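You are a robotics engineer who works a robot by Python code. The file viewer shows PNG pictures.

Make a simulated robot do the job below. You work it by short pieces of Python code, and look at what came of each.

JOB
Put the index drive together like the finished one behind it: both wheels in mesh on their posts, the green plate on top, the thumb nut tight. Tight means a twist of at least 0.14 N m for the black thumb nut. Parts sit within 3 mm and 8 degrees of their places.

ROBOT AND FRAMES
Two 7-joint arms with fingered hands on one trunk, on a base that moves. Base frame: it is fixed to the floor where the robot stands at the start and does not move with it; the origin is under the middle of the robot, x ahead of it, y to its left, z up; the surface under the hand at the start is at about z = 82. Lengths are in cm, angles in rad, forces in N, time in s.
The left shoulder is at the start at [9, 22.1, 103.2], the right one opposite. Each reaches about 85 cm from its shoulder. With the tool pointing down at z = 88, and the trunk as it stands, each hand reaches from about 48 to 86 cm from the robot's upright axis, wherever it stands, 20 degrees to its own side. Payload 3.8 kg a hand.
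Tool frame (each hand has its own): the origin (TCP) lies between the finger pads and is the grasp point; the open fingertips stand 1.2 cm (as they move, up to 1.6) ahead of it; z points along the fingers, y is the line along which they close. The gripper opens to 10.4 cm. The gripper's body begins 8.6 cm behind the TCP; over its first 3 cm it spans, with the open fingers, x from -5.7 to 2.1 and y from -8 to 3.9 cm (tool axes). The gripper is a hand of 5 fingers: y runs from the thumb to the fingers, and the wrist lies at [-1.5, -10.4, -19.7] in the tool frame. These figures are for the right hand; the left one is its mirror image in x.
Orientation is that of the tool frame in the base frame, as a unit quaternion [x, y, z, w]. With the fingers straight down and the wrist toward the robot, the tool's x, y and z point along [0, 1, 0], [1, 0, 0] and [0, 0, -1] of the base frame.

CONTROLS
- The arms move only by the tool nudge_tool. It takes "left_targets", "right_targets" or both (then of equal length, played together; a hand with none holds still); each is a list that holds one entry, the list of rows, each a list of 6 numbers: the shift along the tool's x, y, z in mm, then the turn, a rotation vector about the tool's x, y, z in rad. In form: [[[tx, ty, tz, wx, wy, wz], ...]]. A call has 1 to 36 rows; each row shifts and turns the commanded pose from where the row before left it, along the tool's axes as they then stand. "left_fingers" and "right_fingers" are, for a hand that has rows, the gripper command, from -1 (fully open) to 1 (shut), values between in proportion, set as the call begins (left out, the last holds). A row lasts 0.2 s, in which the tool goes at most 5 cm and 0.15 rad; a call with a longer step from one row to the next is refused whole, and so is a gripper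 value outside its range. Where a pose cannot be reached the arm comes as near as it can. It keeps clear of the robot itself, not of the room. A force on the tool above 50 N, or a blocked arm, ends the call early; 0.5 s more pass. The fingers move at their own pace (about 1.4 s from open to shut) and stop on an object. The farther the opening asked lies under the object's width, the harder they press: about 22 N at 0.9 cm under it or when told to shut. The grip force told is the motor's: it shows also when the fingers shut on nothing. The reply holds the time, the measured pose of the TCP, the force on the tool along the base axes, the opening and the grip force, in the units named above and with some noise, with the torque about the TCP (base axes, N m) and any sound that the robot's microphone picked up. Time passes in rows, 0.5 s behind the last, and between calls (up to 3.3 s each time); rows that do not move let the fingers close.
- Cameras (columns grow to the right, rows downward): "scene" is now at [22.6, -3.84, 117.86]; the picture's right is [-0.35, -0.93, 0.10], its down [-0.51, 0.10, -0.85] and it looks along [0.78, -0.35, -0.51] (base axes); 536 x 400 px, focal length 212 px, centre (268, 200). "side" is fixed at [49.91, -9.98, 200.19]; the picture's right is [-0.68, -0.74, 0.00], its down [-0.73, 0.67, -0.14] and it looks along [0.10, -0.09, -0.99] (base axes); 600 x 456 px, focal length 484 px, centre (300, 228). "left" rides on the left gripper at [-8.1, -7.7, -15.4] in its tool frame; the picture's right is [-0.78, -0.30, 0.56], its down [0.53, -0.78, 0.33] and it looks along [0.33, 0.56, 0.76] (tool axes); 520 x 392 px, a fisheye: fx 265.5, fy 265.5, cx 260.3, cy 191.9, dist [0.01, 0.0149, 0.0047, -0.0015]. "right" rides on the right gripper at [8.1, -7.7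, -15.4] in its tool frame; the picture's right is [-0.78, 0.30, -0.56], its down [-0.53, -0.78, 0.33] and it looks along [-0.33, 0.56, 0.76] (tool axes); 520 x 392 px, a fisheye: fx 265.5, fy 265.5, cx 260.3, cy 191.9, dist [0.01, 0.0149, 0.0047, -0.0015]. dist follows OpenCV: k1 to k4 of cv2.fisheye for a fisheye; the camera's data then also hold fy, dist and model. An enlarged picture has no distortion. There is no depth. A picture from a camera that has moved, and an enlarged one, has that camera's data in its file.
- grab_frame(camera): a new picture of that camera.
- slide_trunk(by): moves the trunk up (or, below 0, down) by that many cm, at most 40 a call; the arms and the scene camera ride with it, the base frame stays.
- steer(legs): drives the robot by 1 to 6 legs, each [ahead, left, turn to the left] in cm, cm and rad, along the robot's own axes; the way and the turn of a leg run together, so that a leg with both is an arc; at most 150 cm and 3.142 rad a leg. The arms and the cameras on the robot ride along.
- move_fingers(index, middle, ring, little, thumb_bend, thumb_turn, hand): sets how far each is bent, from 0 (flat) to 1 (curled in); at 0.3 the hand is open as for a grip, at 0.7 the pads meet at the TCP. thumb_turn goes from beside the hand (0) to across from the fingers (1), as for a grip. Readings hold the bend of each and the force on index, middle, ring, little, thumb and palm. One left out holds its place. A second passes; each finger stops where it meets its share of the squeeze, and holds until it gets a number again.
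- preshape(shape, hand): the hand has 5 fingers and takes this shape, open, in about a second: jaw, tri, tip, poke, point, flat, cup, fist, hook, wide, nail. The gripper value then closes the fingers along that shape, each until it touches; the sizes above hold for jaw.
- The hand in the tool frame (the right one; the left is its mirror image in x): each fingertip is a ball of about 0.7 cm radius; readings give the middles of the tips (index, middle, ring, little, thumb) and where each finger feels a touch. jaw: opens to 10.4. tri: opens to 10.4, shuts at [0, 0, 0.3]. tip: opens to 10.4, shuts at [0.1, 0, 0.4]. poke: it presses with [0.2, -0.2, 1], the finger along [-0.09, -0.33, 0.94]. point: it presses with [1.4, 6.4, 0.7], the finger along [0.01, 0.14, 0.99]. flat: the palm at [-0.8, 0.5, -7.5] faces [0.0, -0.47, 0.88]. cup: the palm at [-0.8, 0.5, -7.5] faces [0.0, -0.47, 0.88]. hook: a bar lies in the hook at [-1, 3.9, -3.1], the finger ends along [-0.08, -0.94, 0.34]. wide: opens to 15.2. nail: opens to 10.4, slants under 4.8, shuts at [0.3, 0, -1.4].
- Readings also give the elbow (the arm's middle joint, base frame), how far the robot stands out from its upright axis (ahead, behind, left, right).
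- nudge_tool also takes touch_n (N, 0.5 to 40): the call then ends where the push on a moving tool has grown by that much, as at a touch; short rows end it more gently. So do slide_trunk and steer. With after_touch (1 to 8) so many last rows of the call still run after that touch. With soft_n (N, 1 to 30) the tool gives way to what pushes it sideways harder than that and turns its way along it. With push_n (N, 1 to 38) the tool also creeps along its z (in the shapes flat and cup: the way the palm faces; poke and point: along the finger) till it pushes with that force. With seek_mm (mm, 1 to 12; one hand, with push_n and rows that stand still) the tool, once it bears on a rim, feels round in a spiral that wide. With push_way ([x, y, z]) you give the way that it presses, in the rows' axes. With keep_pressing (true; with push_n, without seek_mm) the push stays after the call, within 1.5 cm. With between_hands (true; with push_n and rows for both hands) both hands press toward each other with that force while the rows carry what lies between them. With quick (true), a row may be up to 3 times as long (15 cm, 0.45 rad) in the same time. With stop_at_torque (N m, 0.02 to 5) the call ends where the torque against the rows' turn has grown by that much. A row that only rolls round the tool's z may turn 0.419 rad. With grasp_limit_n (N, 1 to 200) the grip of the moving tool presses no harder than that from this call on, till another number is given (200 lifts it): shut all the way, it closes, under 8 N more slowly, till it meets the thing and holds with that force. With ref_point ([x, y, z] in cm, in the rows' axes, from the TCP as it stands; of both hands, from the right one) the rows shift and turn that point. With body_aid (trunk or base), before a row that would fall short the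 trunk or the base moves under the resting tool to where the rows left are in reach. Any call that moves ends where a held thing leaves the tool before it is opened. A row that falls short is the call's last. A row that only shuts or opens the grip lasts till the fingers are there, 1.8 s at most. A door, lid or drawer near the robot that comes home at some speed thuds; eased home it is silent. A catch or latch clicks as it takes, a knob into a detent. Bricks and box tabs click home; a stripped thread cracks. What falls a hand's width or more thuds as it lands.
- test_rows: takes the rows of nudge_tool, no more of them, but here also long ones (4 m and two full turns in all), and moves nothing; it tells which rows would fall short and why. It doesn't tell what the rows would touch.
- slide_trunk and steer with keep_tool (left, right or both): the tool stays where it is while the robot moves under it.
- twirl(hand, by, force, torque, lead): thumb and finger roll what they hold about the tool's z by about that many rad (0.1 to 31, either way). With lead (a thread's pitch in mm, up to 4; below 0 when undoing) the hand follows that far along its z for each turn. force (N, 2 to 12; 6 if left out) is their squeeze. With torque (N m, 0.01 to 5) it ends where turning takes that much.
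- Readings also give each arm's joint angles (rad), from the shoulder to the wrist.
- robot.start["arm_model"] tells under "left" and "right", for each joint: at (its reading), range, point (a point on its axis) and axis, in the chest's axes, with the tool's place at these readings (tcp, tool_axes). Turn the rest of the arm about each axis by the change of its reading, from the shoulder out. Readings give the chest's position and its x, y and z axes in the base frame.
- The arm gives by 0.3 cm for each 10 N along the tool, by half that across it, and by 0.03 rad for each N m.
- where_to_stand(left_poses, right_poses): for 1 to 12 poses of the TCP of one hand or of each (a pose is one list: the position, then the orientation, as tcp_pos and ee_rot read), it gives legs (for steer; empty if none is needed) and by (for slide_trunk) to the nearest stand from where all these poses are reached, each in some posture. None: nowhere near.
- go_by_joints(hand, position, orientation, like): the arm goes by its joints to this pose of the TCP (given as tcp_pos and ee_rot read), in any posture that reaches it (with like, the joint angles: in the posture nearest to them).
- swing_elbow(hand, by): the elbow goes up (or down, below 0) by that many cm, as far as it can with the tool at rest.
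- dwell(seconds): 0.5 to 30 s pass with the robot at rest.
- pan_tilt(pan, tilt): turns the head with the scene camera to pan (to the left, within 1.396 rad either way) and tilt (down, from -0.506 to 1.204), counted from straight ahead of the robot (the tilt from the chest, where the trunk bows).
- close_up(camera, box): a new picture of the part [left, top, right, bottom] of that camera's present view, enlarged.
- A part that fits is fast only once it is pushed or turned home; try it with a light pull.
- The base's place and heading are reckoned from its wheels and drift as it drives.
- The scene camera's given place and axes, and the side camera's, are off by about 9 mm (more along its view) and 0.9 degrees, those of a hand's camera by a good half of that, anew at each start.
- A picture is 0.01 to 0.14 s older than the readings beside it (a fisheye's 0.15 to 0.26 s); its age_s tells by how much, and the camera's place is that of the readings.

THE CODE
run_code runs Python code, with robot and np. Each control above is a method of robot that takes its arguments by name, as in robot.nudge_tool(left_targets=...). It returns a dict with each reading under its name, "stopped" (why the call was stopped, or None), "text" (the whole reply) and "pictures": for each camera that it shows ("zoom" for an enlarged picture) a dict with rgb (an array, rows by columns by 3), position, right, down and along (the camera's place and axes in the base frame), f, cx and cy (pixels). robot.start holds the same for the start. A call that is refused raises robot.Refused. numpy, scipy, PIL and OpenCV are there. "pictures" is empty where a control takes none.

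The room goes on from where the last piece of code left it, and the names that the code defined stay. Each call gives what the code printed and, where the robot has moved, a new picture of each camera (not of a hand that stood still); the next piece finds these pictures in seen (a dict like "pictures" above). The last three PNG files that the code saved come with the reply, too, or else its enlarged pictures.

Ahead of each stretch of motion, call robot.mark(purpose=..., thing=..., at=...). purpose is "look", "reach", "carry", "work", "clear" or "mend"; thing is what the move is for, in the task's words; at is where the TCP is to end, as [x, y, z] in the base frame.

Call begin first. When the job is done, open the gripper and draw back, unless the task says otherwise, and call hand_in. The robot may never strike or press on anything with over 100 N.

Request:
begin()

```text
The code runs in /workdir/runs/start0.
time: 0.0
left_tcp_pos: [50.37, 3.3, 114.43]
left_ee_rot: [0.707, 0.707, -0.001, 0.0]
left_contact_force: [0.1, 0.1, 0.0]
left_moment: [0.02, 0.0, 0.01]
left_opening: 10.4
left_gripper_force: 0.0
left_shape: jaw
left_bend: [0.3, 0.3, 0.3, 0.3, 0.3, 0.97]
left_finger forces: [0.0, 0.0, 0.0, 0.0, 0.0, 0.0]
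left_fingertips: [[-0.61, 5.84, 0.3], [1.09, 5.9, 0.4], [2.86, 6.05, 0.02], [4.29, 5.71, -1.92], [-0.05, -5.91, 0.16]]
left_joint angles: [2.199, 0.374, -1.016, 1.623, 1.285, -2.011, 1.107]
left_elbow: [34.95, 30.64, 114.15]
right_tcp_pos: [42.93, -43.07, 113.31]
right_ee_rot: [0.707, 0.708, 0.0, 0.0]
right_contact_force: [1.3, -0.2, 0.7]
right_moment: [-0.04, -0.05, 0.0]
right_opening: 10.39
right_gripper_force: 0.1
right_shape: jaw
right_bend: [0.3, 0.3, 0.3, 0.3, 0.3, 0.97]
right_finger forces: [0.0, 0.1, 0.0, 0.1, 0.1, 0.0]
right_fingertips: [[0.57, 5.82, 0.24], [-1.09, 5.99, 0.37], [-2.74, 5.9, -0.03], [-4.25, 5.76, -1.92], [0.01, -5.86, 0.18]]
right_joint angles: [0.843, 2.065, 0.021, 1.759, 2.044, -1.412, 0.178]
right_elbow: [4.18, -47.87, 116.67]
trunk travel left (down, up): [-12.5, 33.1]
robot x, y, heading: [0.03, 0.05, -0.002]
stands out: [57.9, 39.1, 38.0, 54.8]
chest position: [5.21, 0.04, 104.31]
chest axes: [[0.9593, 0.0, -0.2825], [0.0, 1.0, 0.0001], [0.2825, -0.0001, 0.9593]]
head pan, tilt: [-0.37, 0.276]
at 0 s; pictures: scene, right, left, side
```

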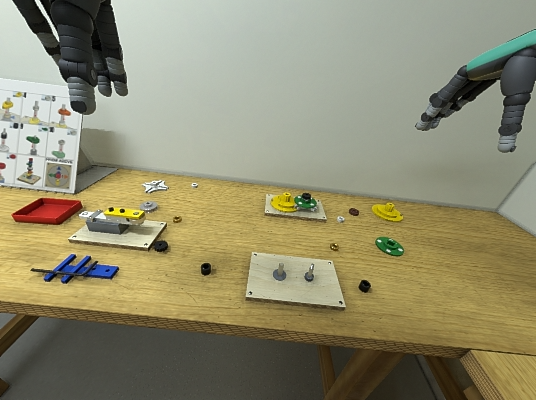

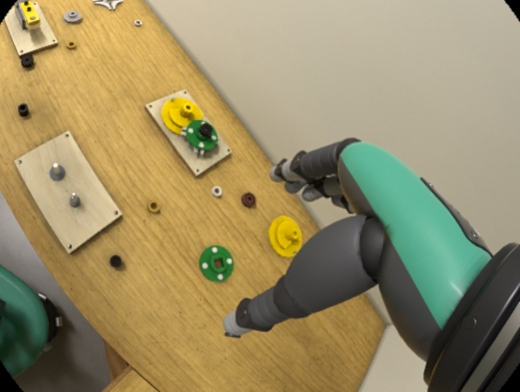

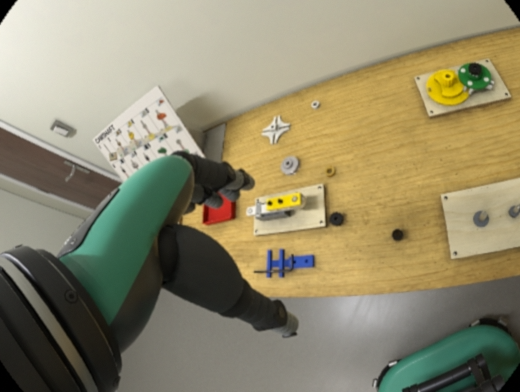

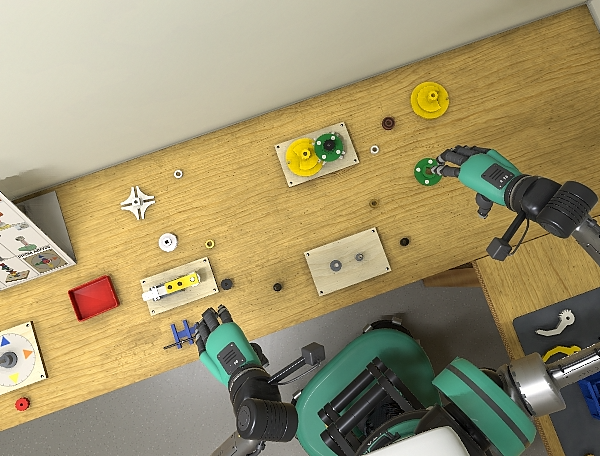

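```python
from PIL import Image
import os
print(robot.start.keys())
for k,v in robot.start['pictures'].items():
    print(k, {a:b for a,b in v.items() if a!='rgb'})
def zoom(cam, box, name=None):
    r = robot.close_up(camera=cam, box=box)
    p = r['pictures']['zoom']
    if name: Image.fromarray(p['rgb']).save(name)
    return p
z1=zoom('side',[270,110,370,195],'z1.png')
z2=zoom('scene',[255,175,345,235],'z2.png')
z3=zoom('side',[295,215,415,305],'z3.png')
print({a:b for a,b in z1.items() if a!='rgb'}, z1['rgb'].shape)
```

```text
dict_keys(['stopped', 'text', 'time', 'left_tcp_pos', 'left_ee_rot', 'left_contact_force', 'left_moment', 'left_opening', 'left_gripper_force', 'left_shape', 'left_bend', 'left_finger forces', 'left_fingertips', 'left_joint angles', 'left_elbow', 'right_tcp_pos', 'right_ee_rot', 'right_contact_force', 'right_moment', 'right_opening', 'right_gripper_force', 'right_shape', 'right_bend', 'right_finger forces', 'right_fingertips', 'right_joint angles', 'right_elbow', 'trunk travel left (down, up)', 'robot x, y, heading', 'stands out', 'chest position', 'chest axes', 'head pan, tilt', 'pictures', 'arm_model'])
scene {'position': array([ 22.6 ,  -3.84, 117.86]), 'right': array([-0.3476, -0.9321,  0.1023]), 'down': array([-0.5149,  0.0986, -0.8515]), 'along': array([ 0.7836, -0.3486, -0.5142]), 'f': 211.9, 'cx': 268.0, 'cy': 200.0, 'age_s': 0.128}
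right {'position': array([ 35.42, -34.99, 128.81]), 'right': array([ 0.2953, -0.7769,  0.5561]), 'down': array([-0.7775, -0.5336, -0.3328]), 'along': array([ 0.5553, -0.3341, -0.7616]), 'f': 265.5, 'cx': 260.3, 'cy': 191.9, 'fy': 265.5, 'dist': array([ 0.01  ,  0.0149,  0.0047, -0.0015]), 'model': 'fisheye', 'age_s': 0.196}
left {'position': array([ 42.54,  -4.71, 129.99]), 'right': array([-0.2949, -0.7766, -0.5567]), 'down': array([-0.7774,  0.5338, -0.3328]), 'along': array([ 0.5556,  0.3346, -0.7612]), 'f': 265.5, 'cx': 260.3, 'cy': 191.9, 'fy': 265.5, 'dist': array([ 0.01  ,  0.0149,  0.0047, -0.0015]), 'model': 'fisheye', 'age_s': 0.177}
side {'position': array([ 49.91,  -9.98, 200.19]), 'right': array([-0.677, -0.736,  0.   ]), 'down': array([-0.7293,  0.6707, -0.1354]), 'along': array([ 0.0996, -0.0916, -0.9908]), 'f': 483.9, 'cx': 300.0, 'cy': 228.0, 'age_s': 0.127}
{'position': array([ 49.91,  -9.98, 200.19]), 'right': array([-0.677, -0.736,  0.   ]), 'down': array([-0.7293,  0.6707, -0.1354]), 'along': array([ 0.0996, -0.0916, -0.9908]), 'f': 2595.9, 'cx': 192.7, 'cy': 633.0, 'age_s': 0.127} (456, 600, 3)
at 0 s; pictures: z1.png, z2.png, z3.png
```

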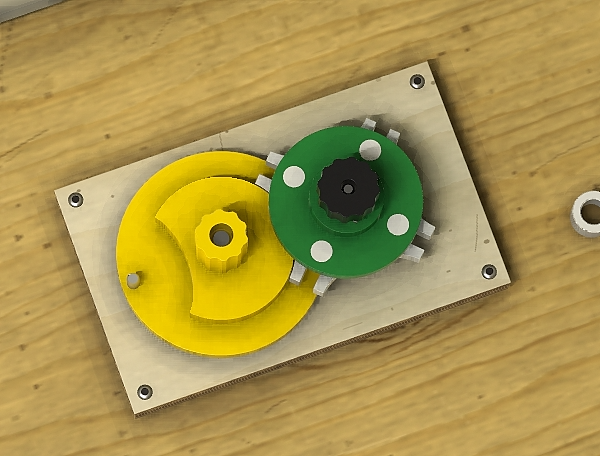

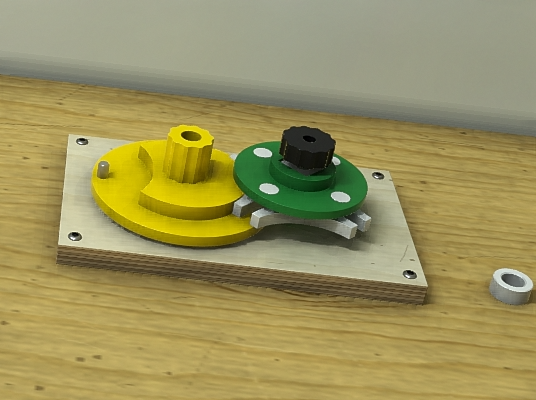

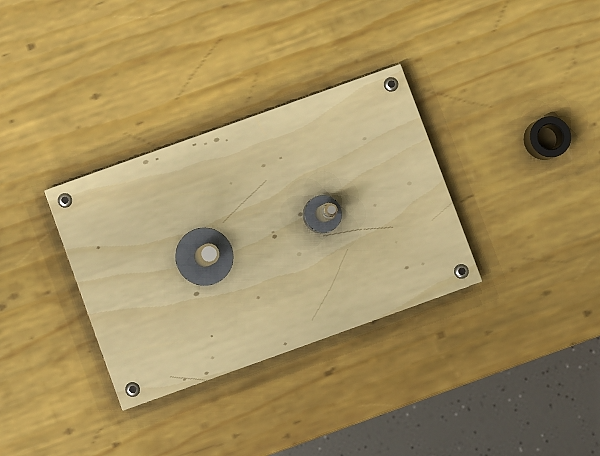

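```python
z4=zoom('side',[355,75,465,195],'z4.png')
z5=zoom('side',[110,160,230,260],'z5.png')
z6=zoom('side',[195,235,300,315],'z6.png')
```

```text
at 0 s; pictures: z4.png, z5.png, z6.png
```

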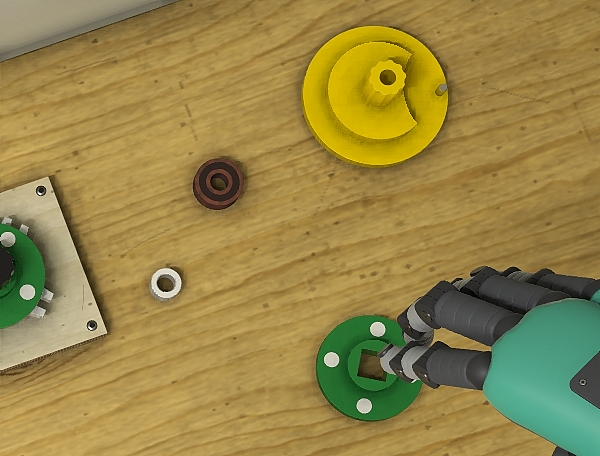

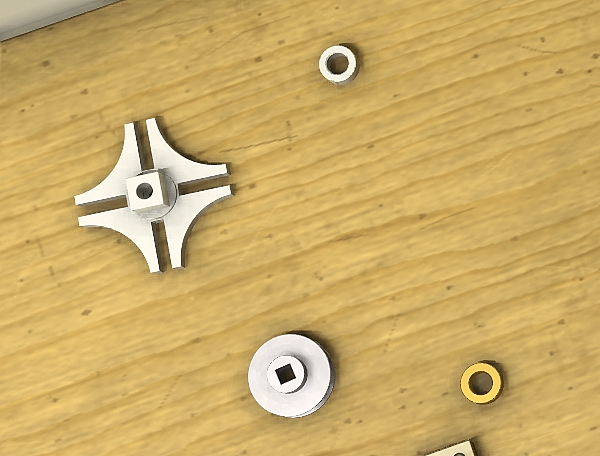

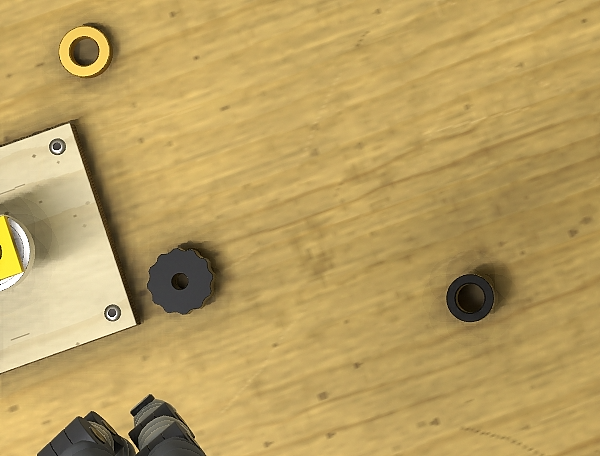

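```python
z7=zoom('scene',[320,190,420,265],'z7.png')
z8=zoom('scene',[125,165,225,240],'z8.png')
z9=zoom('scene',[0,70,120,200],'z9.png')
```

```text
at 0 s; pictures: z7.png, z8.png, z9.png
```

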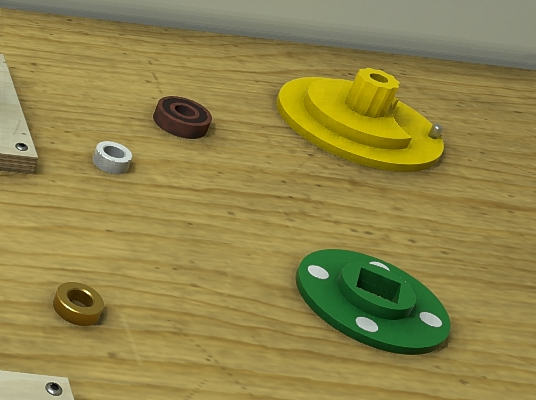

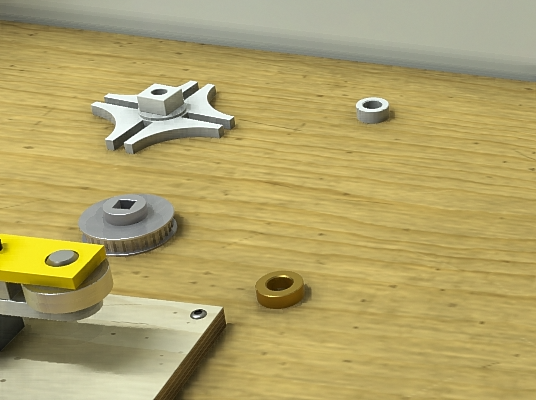

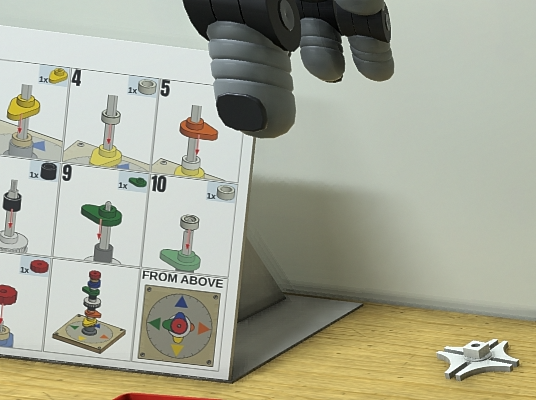

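```python
z10=zoom('scene',[262,245,332,297],'z10.png')
z11=zoom('scene',[268,183,324,225],'z11.png')
z12=zoom('scene',[135,225,185,262],'z12.png')
```

```text
at 0 s; pictures: z10.png, z11.png, z12.png
```

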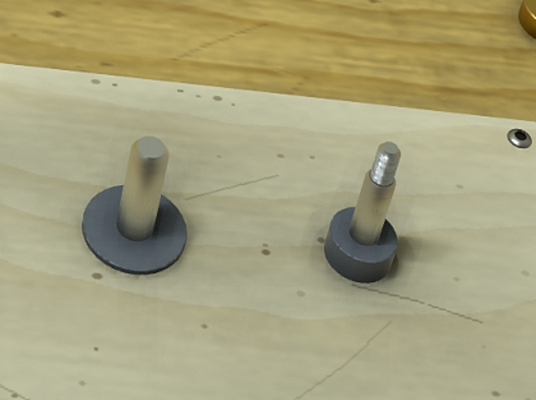

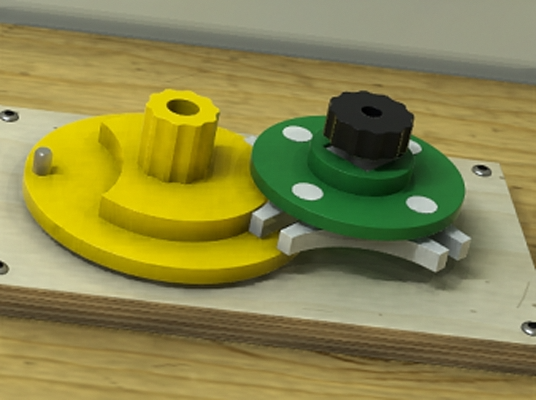

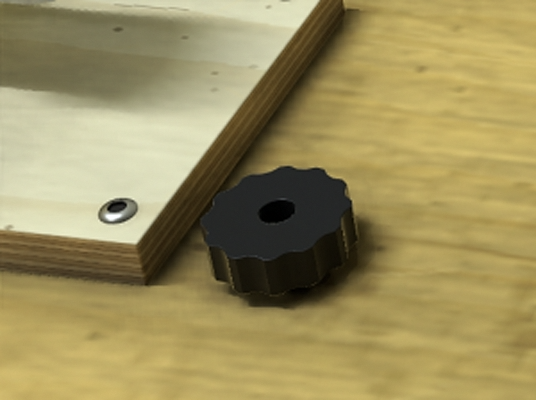

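```python
z13=zoom('right',[140,80,250,185],'z13.png')
z14=zoom('right',[10,125,130,255],'z14.png')
z15=zoom('left',[410,45,515,125],'z15.png')
import json
print(robot.start['arm_model'])
```

```text
{'left': {'at': [2.19946, 0.37367, -1.01508, 1.62368, 1.28439, -2.0101, 1.10636], 'range': [[-1.15192, 2.96706], [-0.40143, 2.56563], [-2.56563, 2.56563], [0.03491, 2.51327], [-2.86234, 2.86234], [-2.00713, 2.00713], [-3.00197, 3.00197]], 'point': [[3.96, 15.22, 0.02], [3.97, 22.12, 0.02], [10.56, 25.32, 4.82], [25.77, 30.44, 17.81], [26.95, 22.9, 25.6], [24.73, 4.86, 38.52], [29.15, 4.86, 35.24]], 'axis': [[0.0, -1.0, 0.0001], [-0.5883, 0.0001, 0.8087], [-0.7529, -0.365, -0.5477], [0.6555, -0.4912, -0.5737], [0.0993, 0.8091, -0.5793], [-0.533, -0.4484, -0.7176], [-0.8027, -0.0001, 0.5963]], 'slides': [False, False, False, False, False, False, False], 'tcp': [40.32, 3.36, 22.55], 'tool_axes': [[-0.0004, 1.0, -0.0003], [0.9594, 0.0004, 0.2822], [0.2822, -0.0002, -0.9594]]}, 'right': {'at': [0.84282, 2.06403, 0.02094, 1.75964, 2.04396, -1.41232, 0.17837], 'range': [[-1.15192, 2.96706], [-0.40143, 2.56563], [-2.56563, 2.56563], [0.03491, 2.51327], [-2.86234, 2.86234], [-2.00713, 2.00713], [-3.00197, 3.00197]], 'point': [[3.96, -15.2, 0.02], [3.96, -22.1, 0.02], [0.87, -29.82, 2.78], [-4.44, -47.79, 11.47], [2.31, -48.51, 20.0], [18.05, -44.6, 35.31], [22.47, -44.6, 32.03]], 'axis': [[0.0, -1.0, 0.0001], [-0.6651, 0.0, -0.7467], [-0.3536, -0.8807, 0.315], [-0.6715, 0.4735, 0.57], [0.706, 0.1751, 0.6862], [0.1057, -0.9842, 0.1424], [0.8029, -0.0001, -0.5961]], 'slides': [False, False, False, False, False, False, False], 'tcp': [33.64, -43.1, 19.34], 'tool_axes': [[0.0001, 1.0, 0.0], [0.9593, -0.0001, 0.2825], [0.2825, 0.0, -0.9593]]}}
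at 0 s; pictures: z13.png, z14.png, z15.png
```

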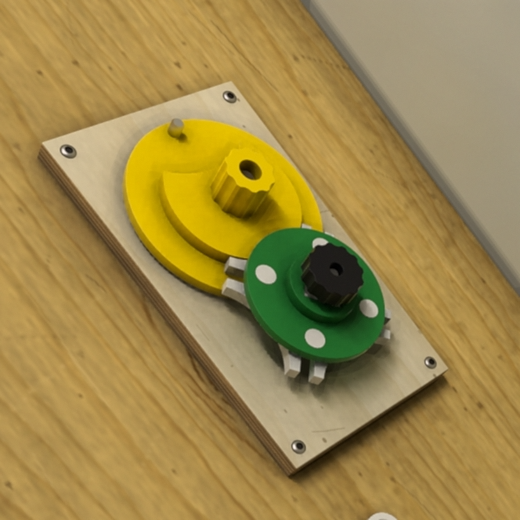

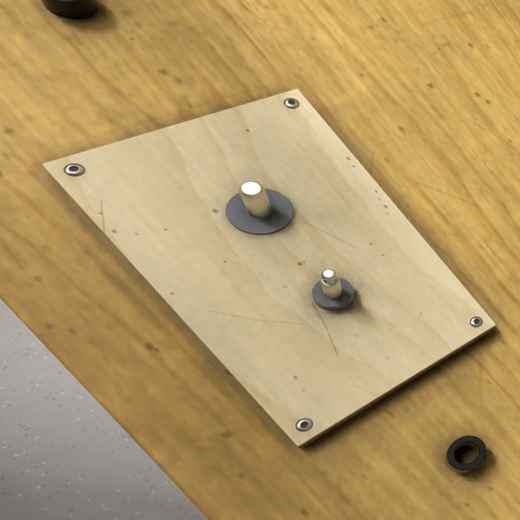

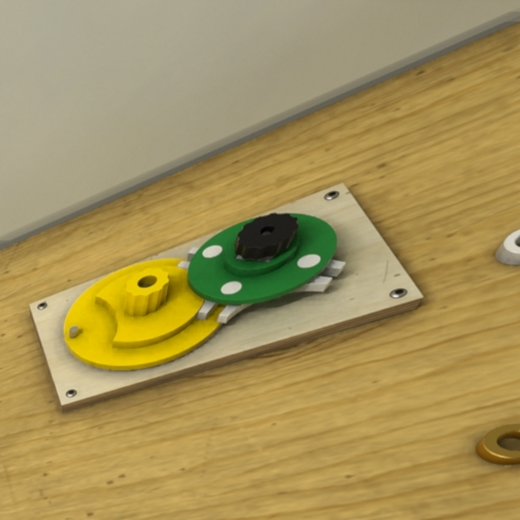

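```python
import cv2, pickle
from scipy.spatial.transform import Rotation as Rot
from scipy.optimize import least_squares
np.set_printoptions(precision=3, suppress=True, linewidth=160)
def Rc(p): return np.array([p['right'],p['down'],p['along']],float).T
def camray(p,u,v):
    if p.get('model')=='fisheye':
        K=np.array([[p['f'],0,p['cx']],[0,p['fy'],p['cy']],[0,0,1.]])
        x=cv2.fisheye.undistortPoints(np.array([[[u,v]]],float),K,np.array(p['dist'],float))[0,0]
        d=np.array([x[0],x[1],1.])
    else:
        d=np.array([(u-p['cx'])/p['f'],(v-p['cy'])/p.get('fy',p['f']),1.])
    return d/np.linalg.norm(d)
def ray(p,u,v): 
    d=Rc(p)@camray(p,u,v); return d/np.linalg.norm(d)
def onz(p,u,v,z):
    d=ray(p,u,v); o=np.array(p['position'],float); return o+d*(z-o[2])/d[2]
def proj(p,X):
    X=np.atleast_2d(np.array(X,float)); c=(X-np.array(p['position']))@Rc(p)
    if p.get('model')=='fisheye':
        r=np.hypot(c[:,0],c[:,1]); th=np.arctan2(r,c[:,2]); k=p['dist']
        td=th*(1+k[0]*th**2+k[1]*th**4+k[2]*th**6+k[3]*th**8)
        return np.c_[p['cx']+p['f']*td*c[:,0]/r, p['cy']+p['fy']*td*c[:,1]/r]
    return np.c_[p['cx']+p['f']*c[:,0]/c[:,2], p['cy']+p.get('fy',p['f'])*c[:,1]/c[:,2]]
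def tri(obs):
    A=np.zeros((3,3));b=np.zeros(3)
    for p,u,v in obs:
        d=ray(p,u,v);M=np.eye(3)-np.outer(d,d);A+=M;b+=M@np.array(p['position'])
    X=np.linalg.solve(A,b)
    return X,[np.linalg.norm(np.cross(X-np.array(p['position']),ray(p,u,v))) for p,u,v in obs]
for z in (z13,z14,z15,z10): print({a:b for a,b in z.items() if a!='rgb'}, z['rgb'].shape)
print('postA',tri([(z3,208,254),(z10,150,148),(z14,251,188)]))
print('postB',tri([(z3,331,210),(z10,389,149),(z14,328,273)]))
print('model knob',tri([(z1,221,235),(z11,183,107),(z13,250,169),(z15,147,281)]))
print('model nut',tri([(z1,348,188),(z11,371,111),(z13,335,269),(z15,267,230)]))
print('driver knob',tri([(z4,387,77),(z7,378,77)]))
print('star',tri([(z5,144,190),(z8,159,91)]))
print('nut',tri([(z6,179,281),(z12,276,211)]))
print('green',tri([(z4,372,365),(z7,380,279)]))
print('screw',tri([(z3,391,84),(z10,519,136),(z14,476,321)]))
```

```text
{'position': array([ 35.42, -34.99, 128.81]), 'right': array([ 0.295, -0.777,  0.556]), 'down': array([-0.777, -0.534, -0.333]), 'along': array([ 0.555, -0.334, -0.762]), 'f': 1086.3, 'cx': 561.9, 'cy': 535.1, 'age_s': 0.196} (520, 520, 3)
{'position': array([ 35.42, -34.99, 128.81]), 'right': array([ 0.295, -0.777,  0.556]), 'down': array([-0.777, -0.534, -0.333]), 'along': array([ 0.555, -0.334, -0.762]), 'f': 628.3, 'cx': 854.2, 'cy': 266.6, 'age_s': 0.196} (520, 520, 3)
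{'position': array([ 42.54,  -4.71, 129.99]), 'right': array([-0.295, -0.777, -0.557]), 'down': array([-0.777,  0.534, -0.333]), 'along': array([ 0.556,  0.335, -0.761]), 'f': 554.5, 'cx': -357.0, 'cy': 592.4, 'age_s': 0.177} (520, 520, 3)
{'position': array([ 22.6 ,  -3.84, 117.86]), 'right': array([-0.348, -0.932,  0.102]), 'down': array([-0.515,  0.099, -0.852]), 'along': array([ 0.784, -0.349, -0.514]), 'f': 1622.7, 'cx': 45.9, 'cy': -343.7, 'age_s': 0.128} (400, 536, 3)
postA (array([ 48.278, -19.786,  86.195]), [np.float64(1.3246611662831835), np.float64(0.5226107713330179), np.float64(1.0690581805176418)])
postB (array([ 45.967, -25.396,  86.88 ]), [np.float64(1.2570197030342294), np.float64(0.43503832160143174), np.float64(1.0438306536460356)])
model knob (array([ 73.207, -32.484,  86.226]), [np.float64(1.3932215472512066), np.float64(0.16277713831643736), np.float64(1.2212439518249343), np.float64(1.1210112481980015)])
model nut (array([ 70.907, -38.168,  86.705]), [np.float64(1.282484203398816), np.float64(0.07873433698726712), np.float64(1.1460552391728662), np.float64(1.1072904873211364)])
driver knob (array([ 63.957, -68.264,  83.572]), [np.float64(0.18914582628907312), np.float64(0.18914582628905177)])
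star (array([93.883,  5.339, 82.874]), [np.float64(0.803885906502988), np.float64(0.8038859065029912)])
nut (array([63.704,  2.352, 81.892]), [np.float64(0.7480035799401378), np.float64(0.7480035799401393)])
green (array([ 50.545, -54.646,  81.384]), [np.float64(0.030500091885099907), np.float64(0.030500091885088496)])
screw (array([ 48.465, -32.429,  82.513]), [np.float64(1.2112956591784148), np.float64(0.3366710258959119), np.float64(1.0707759482931265)])
at 0 s; pictures: none, as the robot has not moved
```

```python
import time
S0=robot.start
t=time.time()
def tiles(cam, n, region=None):
    H,W=S0['pictures'][cam]['rgb'].shape[:2]
    x0,y0,x1,y1=region or (0,0,W,H)
    w,h=W/n,H/n
    nx=int(np.ceil((x1-x0-w)/(w*0.8)))+1; ny=int(np.ceil((y1-y0-h)/(h*0.8)))+1
    out=[]
    for a in np.linspace(x0,x1-w,max(nx,1)):
        for b in np.linspace(y0,y1-h,max(ny,1)):
            try: out.append(zoom(cam,[float(a),float(b),float(a+w),float(b+h)]))
            except Exception as e: print(cam,a,b,e)
    return out
T={}
T['side']=tiles('side',4,(100,60,480,320))
print(time.time()-t,len(T['side']))
T['scene']=tiles('scene',5,(50,160,450,330))
print(time.time()-t,len(T['scene']))
T['right']=tiles('right',4,(0,0,330,330))
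T['left']=tiles('left',4,(230,40,520,300))
print(time.time()-t,{k:len(v) for k,v in T.items()})
```

```text
5.063839673995972 9
11.554571628570557 15
29.767223834991455 {'side': 9, 'scene': 15, 'right': 12, 'left': 12}
at 0 s; pictures: 062_zoom.png, 063_zoom.png, 064_zoom.png
```

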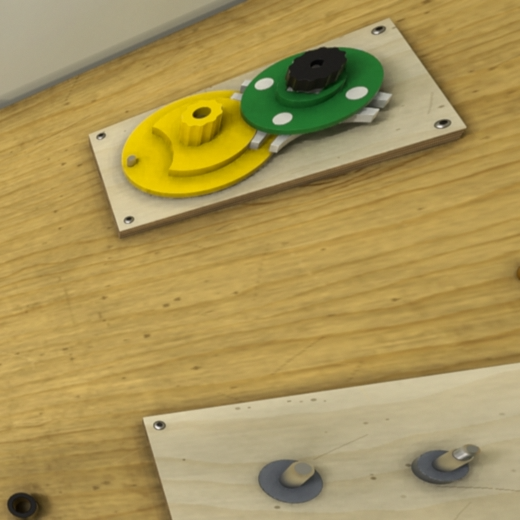

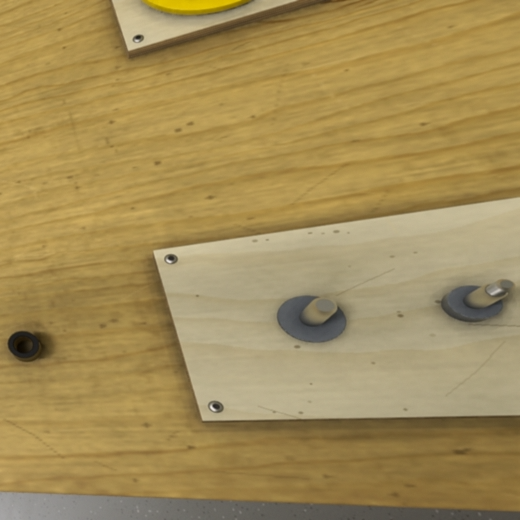

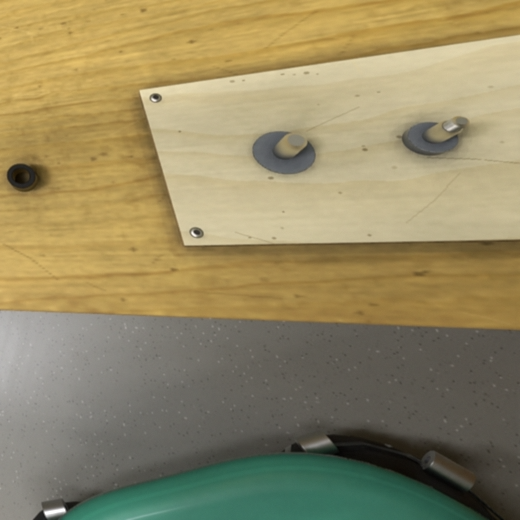

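```python
def corr(p, c):
    # c: 6-vector: translation (cm) and rotation vector in the camera's own axes
    q=dict(p); R=Rc(p); q['position']=np.array(p['position'])+R@c[:3]
    R2=R@Rot.from_rotvec(c[3:]).as_matrix(); q['right'],q['down'],q['along']=R2[:,0],R2[:,1],R2[:,2]
    return q
def ortho(pl, cx,cy,z, w,h,res, c=None):
    # picture: up = +x, right = -y
    nx,ny=int(round(w/res)),int(round(h/res))
    U,V=np.meshgrid(np.arange(nx),np.arange(ny))
    X=np.stack([cx-(V-ny/2)*res, cy-(U-nx/2)*res, np.full(U.shape,z,float)],-1).reshape(-1,3)
    out=np.zeros((ny,nx,3),np.uint8); best=np.zeros((ny,nx))
    for p in pl:
        q=corr(p,c) if c is not None else p
        uv=proj(q,X).reshape(ny,nx,2).astype(np.float32); H,W=p['rgb'].shape[:2]
        m=np.minimum(np.minimum(uv[...,0],W-1-uv[...,0]),np.minimum(uv[...,1],H-1-uv[...,1]))
        im=cv2.remap(p['rgb'],uv[...,0]-0.5,uv[...,1]-0.5,cv2.INTER_CUBIC)
        s=m>best; out[s]=im[s]; best[s]=m[s]
    return out
O={k:ortho(T[k],66,-28,80.6,100,70,0.08) for k in T}
for k in ('side','scene','right'): Image.fromarray(O[k]).save(f'o_{k}.png')
```

```text
at 0 s; pictures: o_side.png, o_scene.png, o_right.png
```

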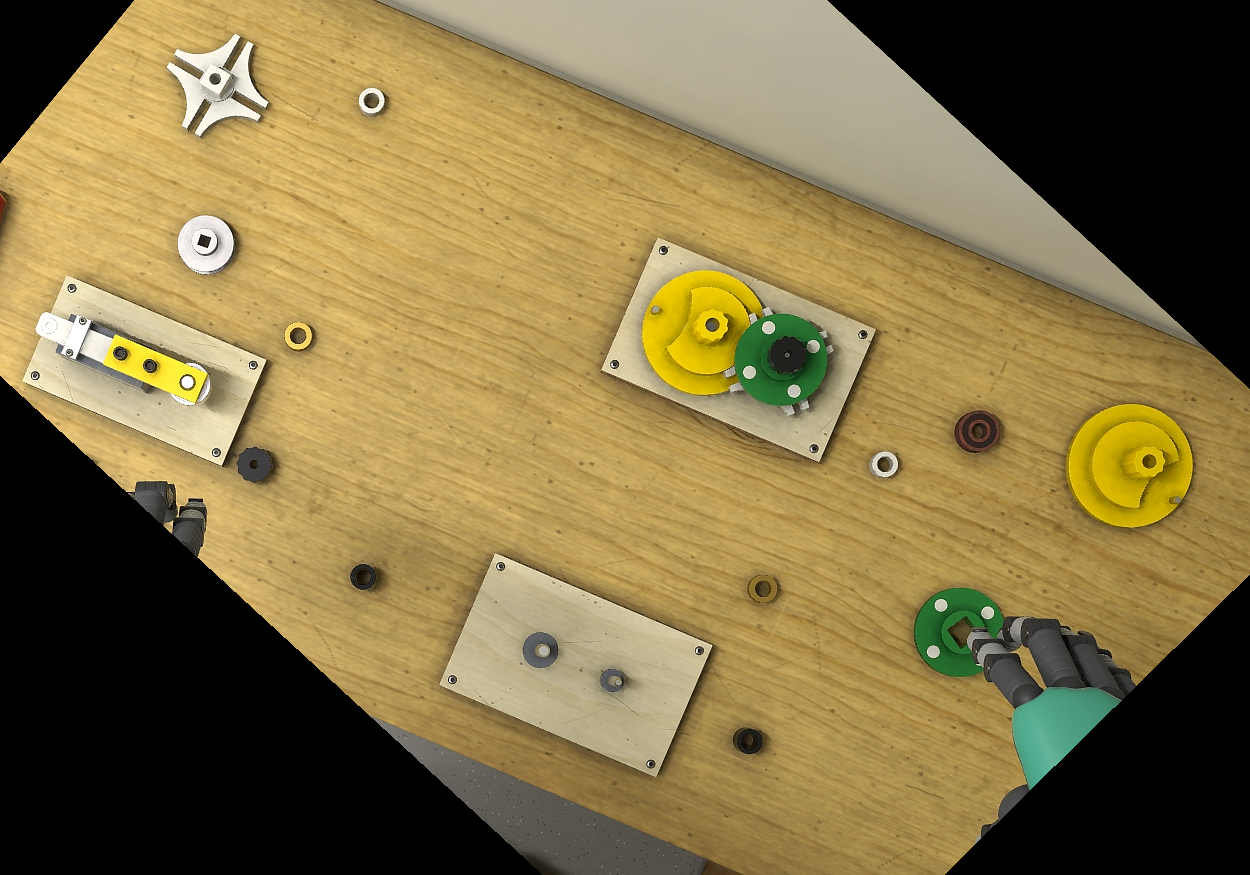

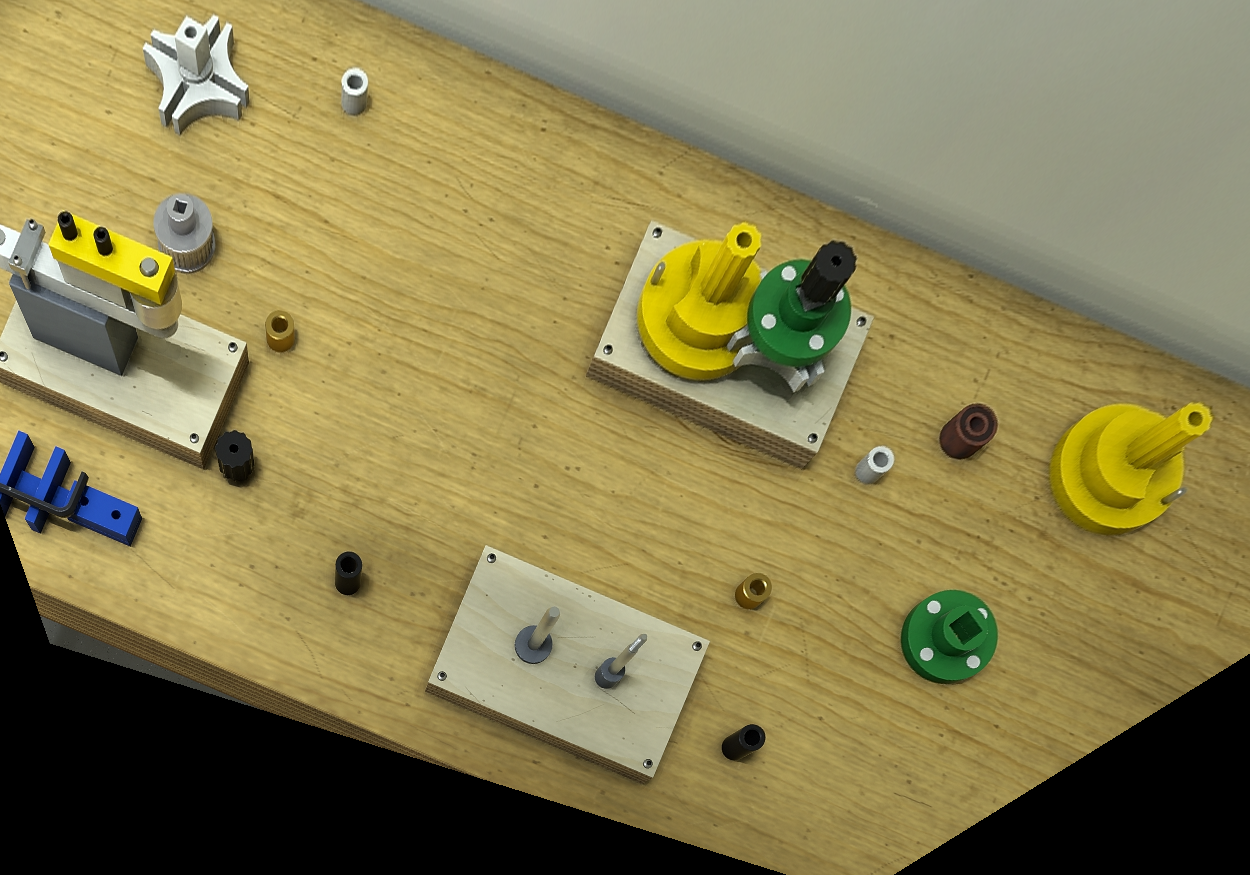

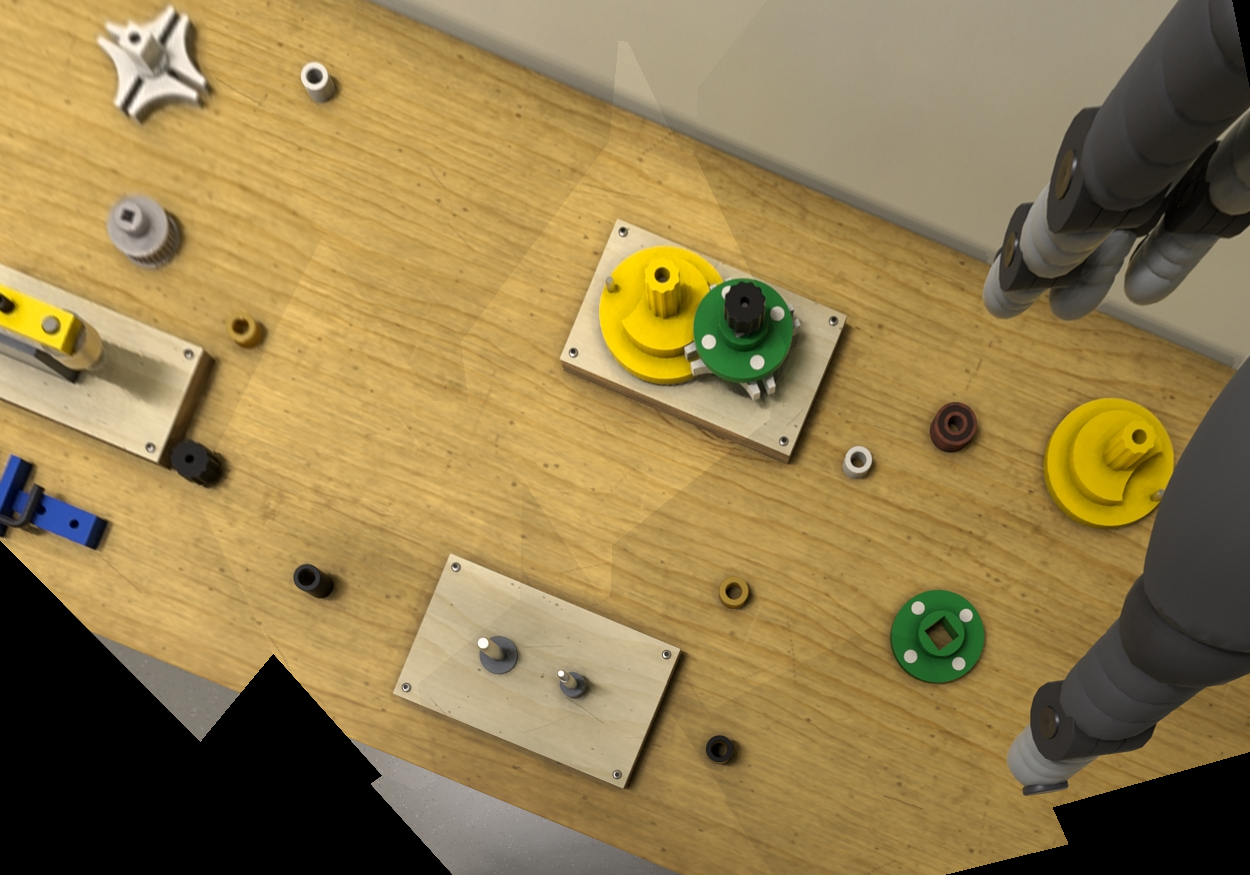

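```python
Image.fromarray(O['left']).save('o_left.png')
```

```text
at 0 s; pictures: o_left.png
```

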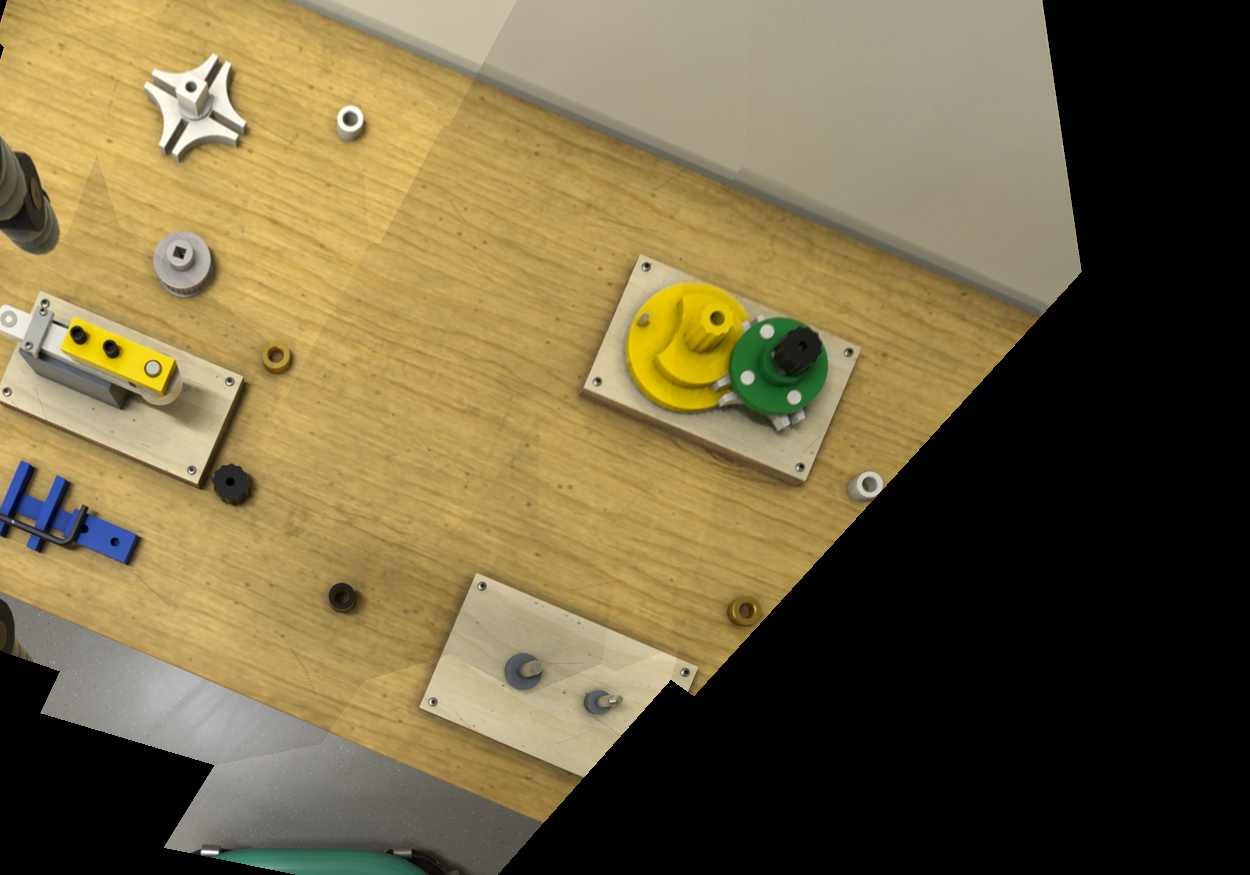

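```python
L={ # side, scene, right, left  (ortho px)
'w1':[(500.5,566),(491,558),(455.5,566.5),(482,586)],
'w2':[(699.5,650.5),(697,646),(666.5,654),(685,672)],
'w3':[(650.5,764),(648,763),(617,774.5),None],
'w4':[(452,679.5),(442,675.5),(405.5,687),(432.5,702)],
'm1':[(663,250),(657,232),(622.5,231),(646,266)],
'm2':[(863,334),(861,321),(833.5,320.5),(849,351.5)],
'm3':[(814,448.5),(812,438),(783.5,440.5),(800,467)],
'm4':[(614,364),(608,349),(573,352.5),(597.5,381)],
'o2':[(253,365),(233,346.5),(188.5,353.5),(230,381)],
'o3':[(216,452.5),(194,437.5),(150.5,447),(191.5,469.5)],
'star':[(215.5,78.5),(190.5,32),(134.5,37),(191,86.5)],
'ringW1':[(371.5,100.5),(354.5,82),(314.5,75.5),(350,118.5)],
'ringW2':[(884.5,464),(880.5,459),(858,459.5),(869.5,484)],
'brass1':[(298,335.5),(279.5,324),(241,326),(275.5,356.5)],
'brass2':[(763,589),(757,586),(734,592),(746.5,610)],
'nut':[(253.5,464.5),(233,448),(189,458.5),(230,481.5)],
'mknob':[(712,324.5),(743.5,239.5),(662,274.5),(717,318)],
'mnut':[(787,355),(836.5,260.5),(744.5,300),(802,345)],
'knob':[(1149.5,461),(1195.5,418),(1139.5,436),None],
'bear':[(979,431),(976,423),(955,422),None],
'postA':[(542.5,650.5),(553,613),(483.5,643.5),(536,667)],
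'postB':[(617.5,682),(642.5,638),(561,674),(617.5,700)],
'green':[(963,632),(965,626),(942,633),None],
'pulley':[(204,241),(180,206),(127,215),(179.5,252.5)],
}
cams=['side','scene','right','left']
P0={k:{a:b for a,b in S0['pictures'][k].items() if a!='rgb'} for k in cams}
def o2X(u,v,cx=66,cy=-28,z=80.6,nx=1250,ny=875,res=0.08): return np.array([cx-(v-ny/2)*res, cy-(u-nx/2)*res, z])
OBS=[] # (camkey, pose dict, landmark, unit ray in cam axes, sigma rad)
for n,l in L.items():
    for k,uv in zip(cams,l):
        if uv is None: continue
        d=Rc(P0[k]).T@(o2X(*uv)-P0[k]['position']); D=np.linalg.norm(d); OBS.append((k,P0[k],n,d/D,0.08/D))
SIG={'side':([.9,.9,1.2],0.9),'scene':([.7,.7,1.0],0.9),'right':([.4,.4,.5],0.5),'left':([.4,.4,.5],0.5)}
def ba(OBS, X0=None, C0=None, extra=None):
    names=sorted({o[2] for o in OBS}); idx={n:i for i,n in enumerate(names)}
    x0=np.zeros(24+3*len(names))
    for n in names:
        A=np.zeros((3,3));b=np.zeros(3)
        for k,p,m,d,s in OBS:
            if m==n:
                dd=Rc(p)@d;M=np.eye(3)-np.outer(dd,dd);A+=M;b+=M@p['position']
        x0[24+3*idx[n]:27+3*idx[n]]=X0[n] if X0 and n in X0 else np.linalg.solve(A,b)
    ci=np.array([cams.index(o[0]) for o in OBS]); li=np.array([idx[o[2]] for o in OBS])
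    R0=np.array([Rc(o[1]) for o in OBS]); p0=np.array([o[1]['position'] for o in OBS]); dd=np.array([o[3] for o in OBS]); sg=np.array([o[4] for o in OBS])
    def f(x):
        C=x[:24].reshape(4,6); X=x[24:].reshape(-1,3)
        Rk=Rot.from_rotvec(C[:,3:]).as_matrix()
        v=np.einsum('nji,nj->ni',R0,X[li]-p0)-C[ci,:3]; v=np.einsum('nji,nj->ni',Rk[ci],v); v/=np.linalg.norm(v,axis=1)[:,None]
        r=((v-dd)/sg[:,None]).ravel()
        pr=np.concatenate([np.r_[C[i,:3]/np.array(SIG[k][0]),C[i,3:]/np.radians(SIG[k][1])] for i,k in enumerate(cams)])
        e=extra({n:X[idx[n]] for n in names}) if extra else []
        return np.r_[r,pr,e]
    s=least_squares(f,x0)
    C={k:s.x[6*i:6*i+6] for i,k in enumerate(cams)}; X={n:s.x[24+3*i:27+3*i] for n,i in idx.items()}
    r=np.linalg.norm(s.fun[:3*len(OBS)].reshape(-1,3),axis=1)
    cov=np.linalg.inv(s.jac.T@s.jac); sd={n:np.sqrt(np.diag(cov)[24+3*i:27+3*i]) for n,i in idx.items()}
    return C,X,r,sd
def level(X):
    g=[X[n][2] for n in ('w1','w2','w3','w4','m1','m2','m3','m4')]
    return (np.array(g)-np.mean(g))/0.02
C,X,r,sd=ba(OBS,extra=level)
for k in cams: print(k,C[k][:3],np.degrees(C[k][3:]))
for n in X: print(n,X[n],sd[n])
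print(np.sqrt(np.mean(r**2)),[(o[0],o[2],round(x,1)) for o,x in zip(OBS,r) if x>1.2])
```

```text
side [ 0.189  0.172 -0.342] [-0.979 -0.132 -0.29 ]
scene [-0.291  0.048 -0.692] [ 0.208  0.256 -0.414]
right [-0.376  0.087  0.499] [-0.682  0.213 -0.231]
left [-0.058 -0.371 -0.53 ] [ 0.091 -0.296 -0.303]
bear [ 64.759 -53.597  83.023] [0.526 0.566 0.679]
brass1 [72.059 -0.333 82.655] [0.564 0.412 0.683]
brass2 [ 52.332 -36.981  82.699] [0.399 0.399 0.672]
green [ 49.038 -52.491  83.187] [0.408 0.536 0.676]
knob [ 62.14  -65.63   85.616] [0.527 0.687 0.656]
m1 [ 78.732 -28.876  83.175] [0.632 0.401 0.661]
m2 [ 72.209 -44.494  83.174] [0.577 0.494 0.661]
m3 [ 63.293 -40.744  83.175] [0.486 0.446 0.66 ]
m4 [ 69.822 -25.146  83.175] [0.535 0.363 0.66 ]
mknob [ 72.186 -32.016  86.954] [0.555 0.395 0.626]
mnut [ 69.814 -37.545  87.663] [0.535 0.423 0.618]
nut [61.877  3.063 83.324] [0.47  0.414 0.673]
o2 [69.68   3.129 83.171] [0.542 0.43  0.678]
o3 [62.838  6.035 83.146] [0.482 0.439 0.678]
postA [ 47.451 -19.47   86.207] [0.35  0.307 0.628]
postB [ 45.1   -25.026  87.083] [0.34  0.316 0.618]
pulley [79.201  6.934 83.745] [0.645 0.479 0.68 ]
ringW1 [90.495 -6.035 82.751] [0.766 0.436 0.692]
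ringW2 [ 62.123 -46.371  82.841] [0.488 0.491 0.676]
star [91.78   6.1   83.883] [0.789 0.507 0.687]
w1 [ 53.998 -16.332  83.173] [0.394 0.318 0.66 ]
w2 [ 47.466 -31.948  83.174] [0.362 0.36  0.66 ]
w3 [ 38.546 -28.201  83.175] [0.33  0.336 0.66 ]
w4 [ 45.08  -12.583  83.175] [0.344 0.314 0.66 ]
0.38786355674869766 [('left', 'brass1', np.float64(1.3))]
at 0 s; pictures: none, as the robot has not moved
```

```python
from PIL import ImageDraw
def curpose(cam):
    r=robot.grab_frame(camera=cam); return r['pictures'][cam]
def zoom_at(cam, Xc, rad, p=None, c=None):
    p=p or curpose(cam); c=C[cam] if c is None else c
    q=corr(p,c); H,W=p['rgb'].shape[:2]
    pts=np.array(Xc)+rad*np.array([[1,0,0],[-1,0,0],[0,1,0],[0,-1,0],[0,0,.7],[0,0,-.7],[.7,.7,0],[-.7,.7,0],[.7,-.7,0],[-.7,-.7,0]])
    uv=proj(q,pts); lo=uv.min(0); hi=uv.max(0)
    box=[float(max(lo[0],0)),float(max(lo[1],0)),float(min(hi[0],W)),float(min(hi[1],H))]
    return zoom(cam,box)
def gridimg(im,cx,cy,res,step=1.0,col=(255,0,0)):
    I=Image.fromarray(im); d=ImageDraw.Draw(I); ny,nx=im.shape[:2]
    for x in np.arange(np.ceil((cx-ny/2*res)/step),np.floor((cx+ny/2*res)/step)+1)*step:
        v=ny/2-(x-cx)/res; d.line([(0,v),(8,v)],fill=col); d.text((10,v-5),f'{x:g}',fill=col)
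    for y in np.arange(np.ceil((cy-nx/2*res)/step),np.floor((cy+nx/2*res)/step)+1)*step:
        u=nx/2-(y-cy)/res; d.line([(u,0),(u,8)],fill=col); d.text((u-8,10),f'{y:g}',fill=col)
    return np.array(I)
Z0={}
for n,Xc,rad in [('drv',X['knob']-[0,0,2],5.5),('star',X['star']-[0,0,1],5),('green',X['green'],4.2),('nut',X['nut'],2.5),('model',(X['mknob']+X['mnut'])/2-[0,0,2],8.5),('posts',(X['postA']+X['postB'])/2-[0,0,2],5.5)]:
    for k in cams:
        if k=='left' and n in('drv','green'): continue
        Z0[n,k]=zoom_at(k,Xc,rad,p=S0['pictures'][k])
def mont(ims,cols=2):
    h=max(i.shape[0] for i in ims); w=max(i.shape[1] for i in ims); rows=(len(ims)+cols-1)//cols
    M=np.zeros((rows*h,cols*w,3),np.uint8)
    for j,i in enumerate(ims): M[(j//cols)*h:(j//cols)*h+i.shape[0],(j%cols)*w:(j%cols)*w+i.shape[1]]=i
    return M
def save(im,name): Image.fromarray(im).save(name)
save(mont([Z0['drv',k]['rgb'] for k in cams[:3]]),'a.png')
save(mont([Z0['star',k]['rgb'] for k in cams]),'b.png')
save(mont([Z0['green',k]['rgb'] for k in cams[:3]]),'c.png')
```

```text
at 0 s; pictures: a.png, b.png, c.png
```

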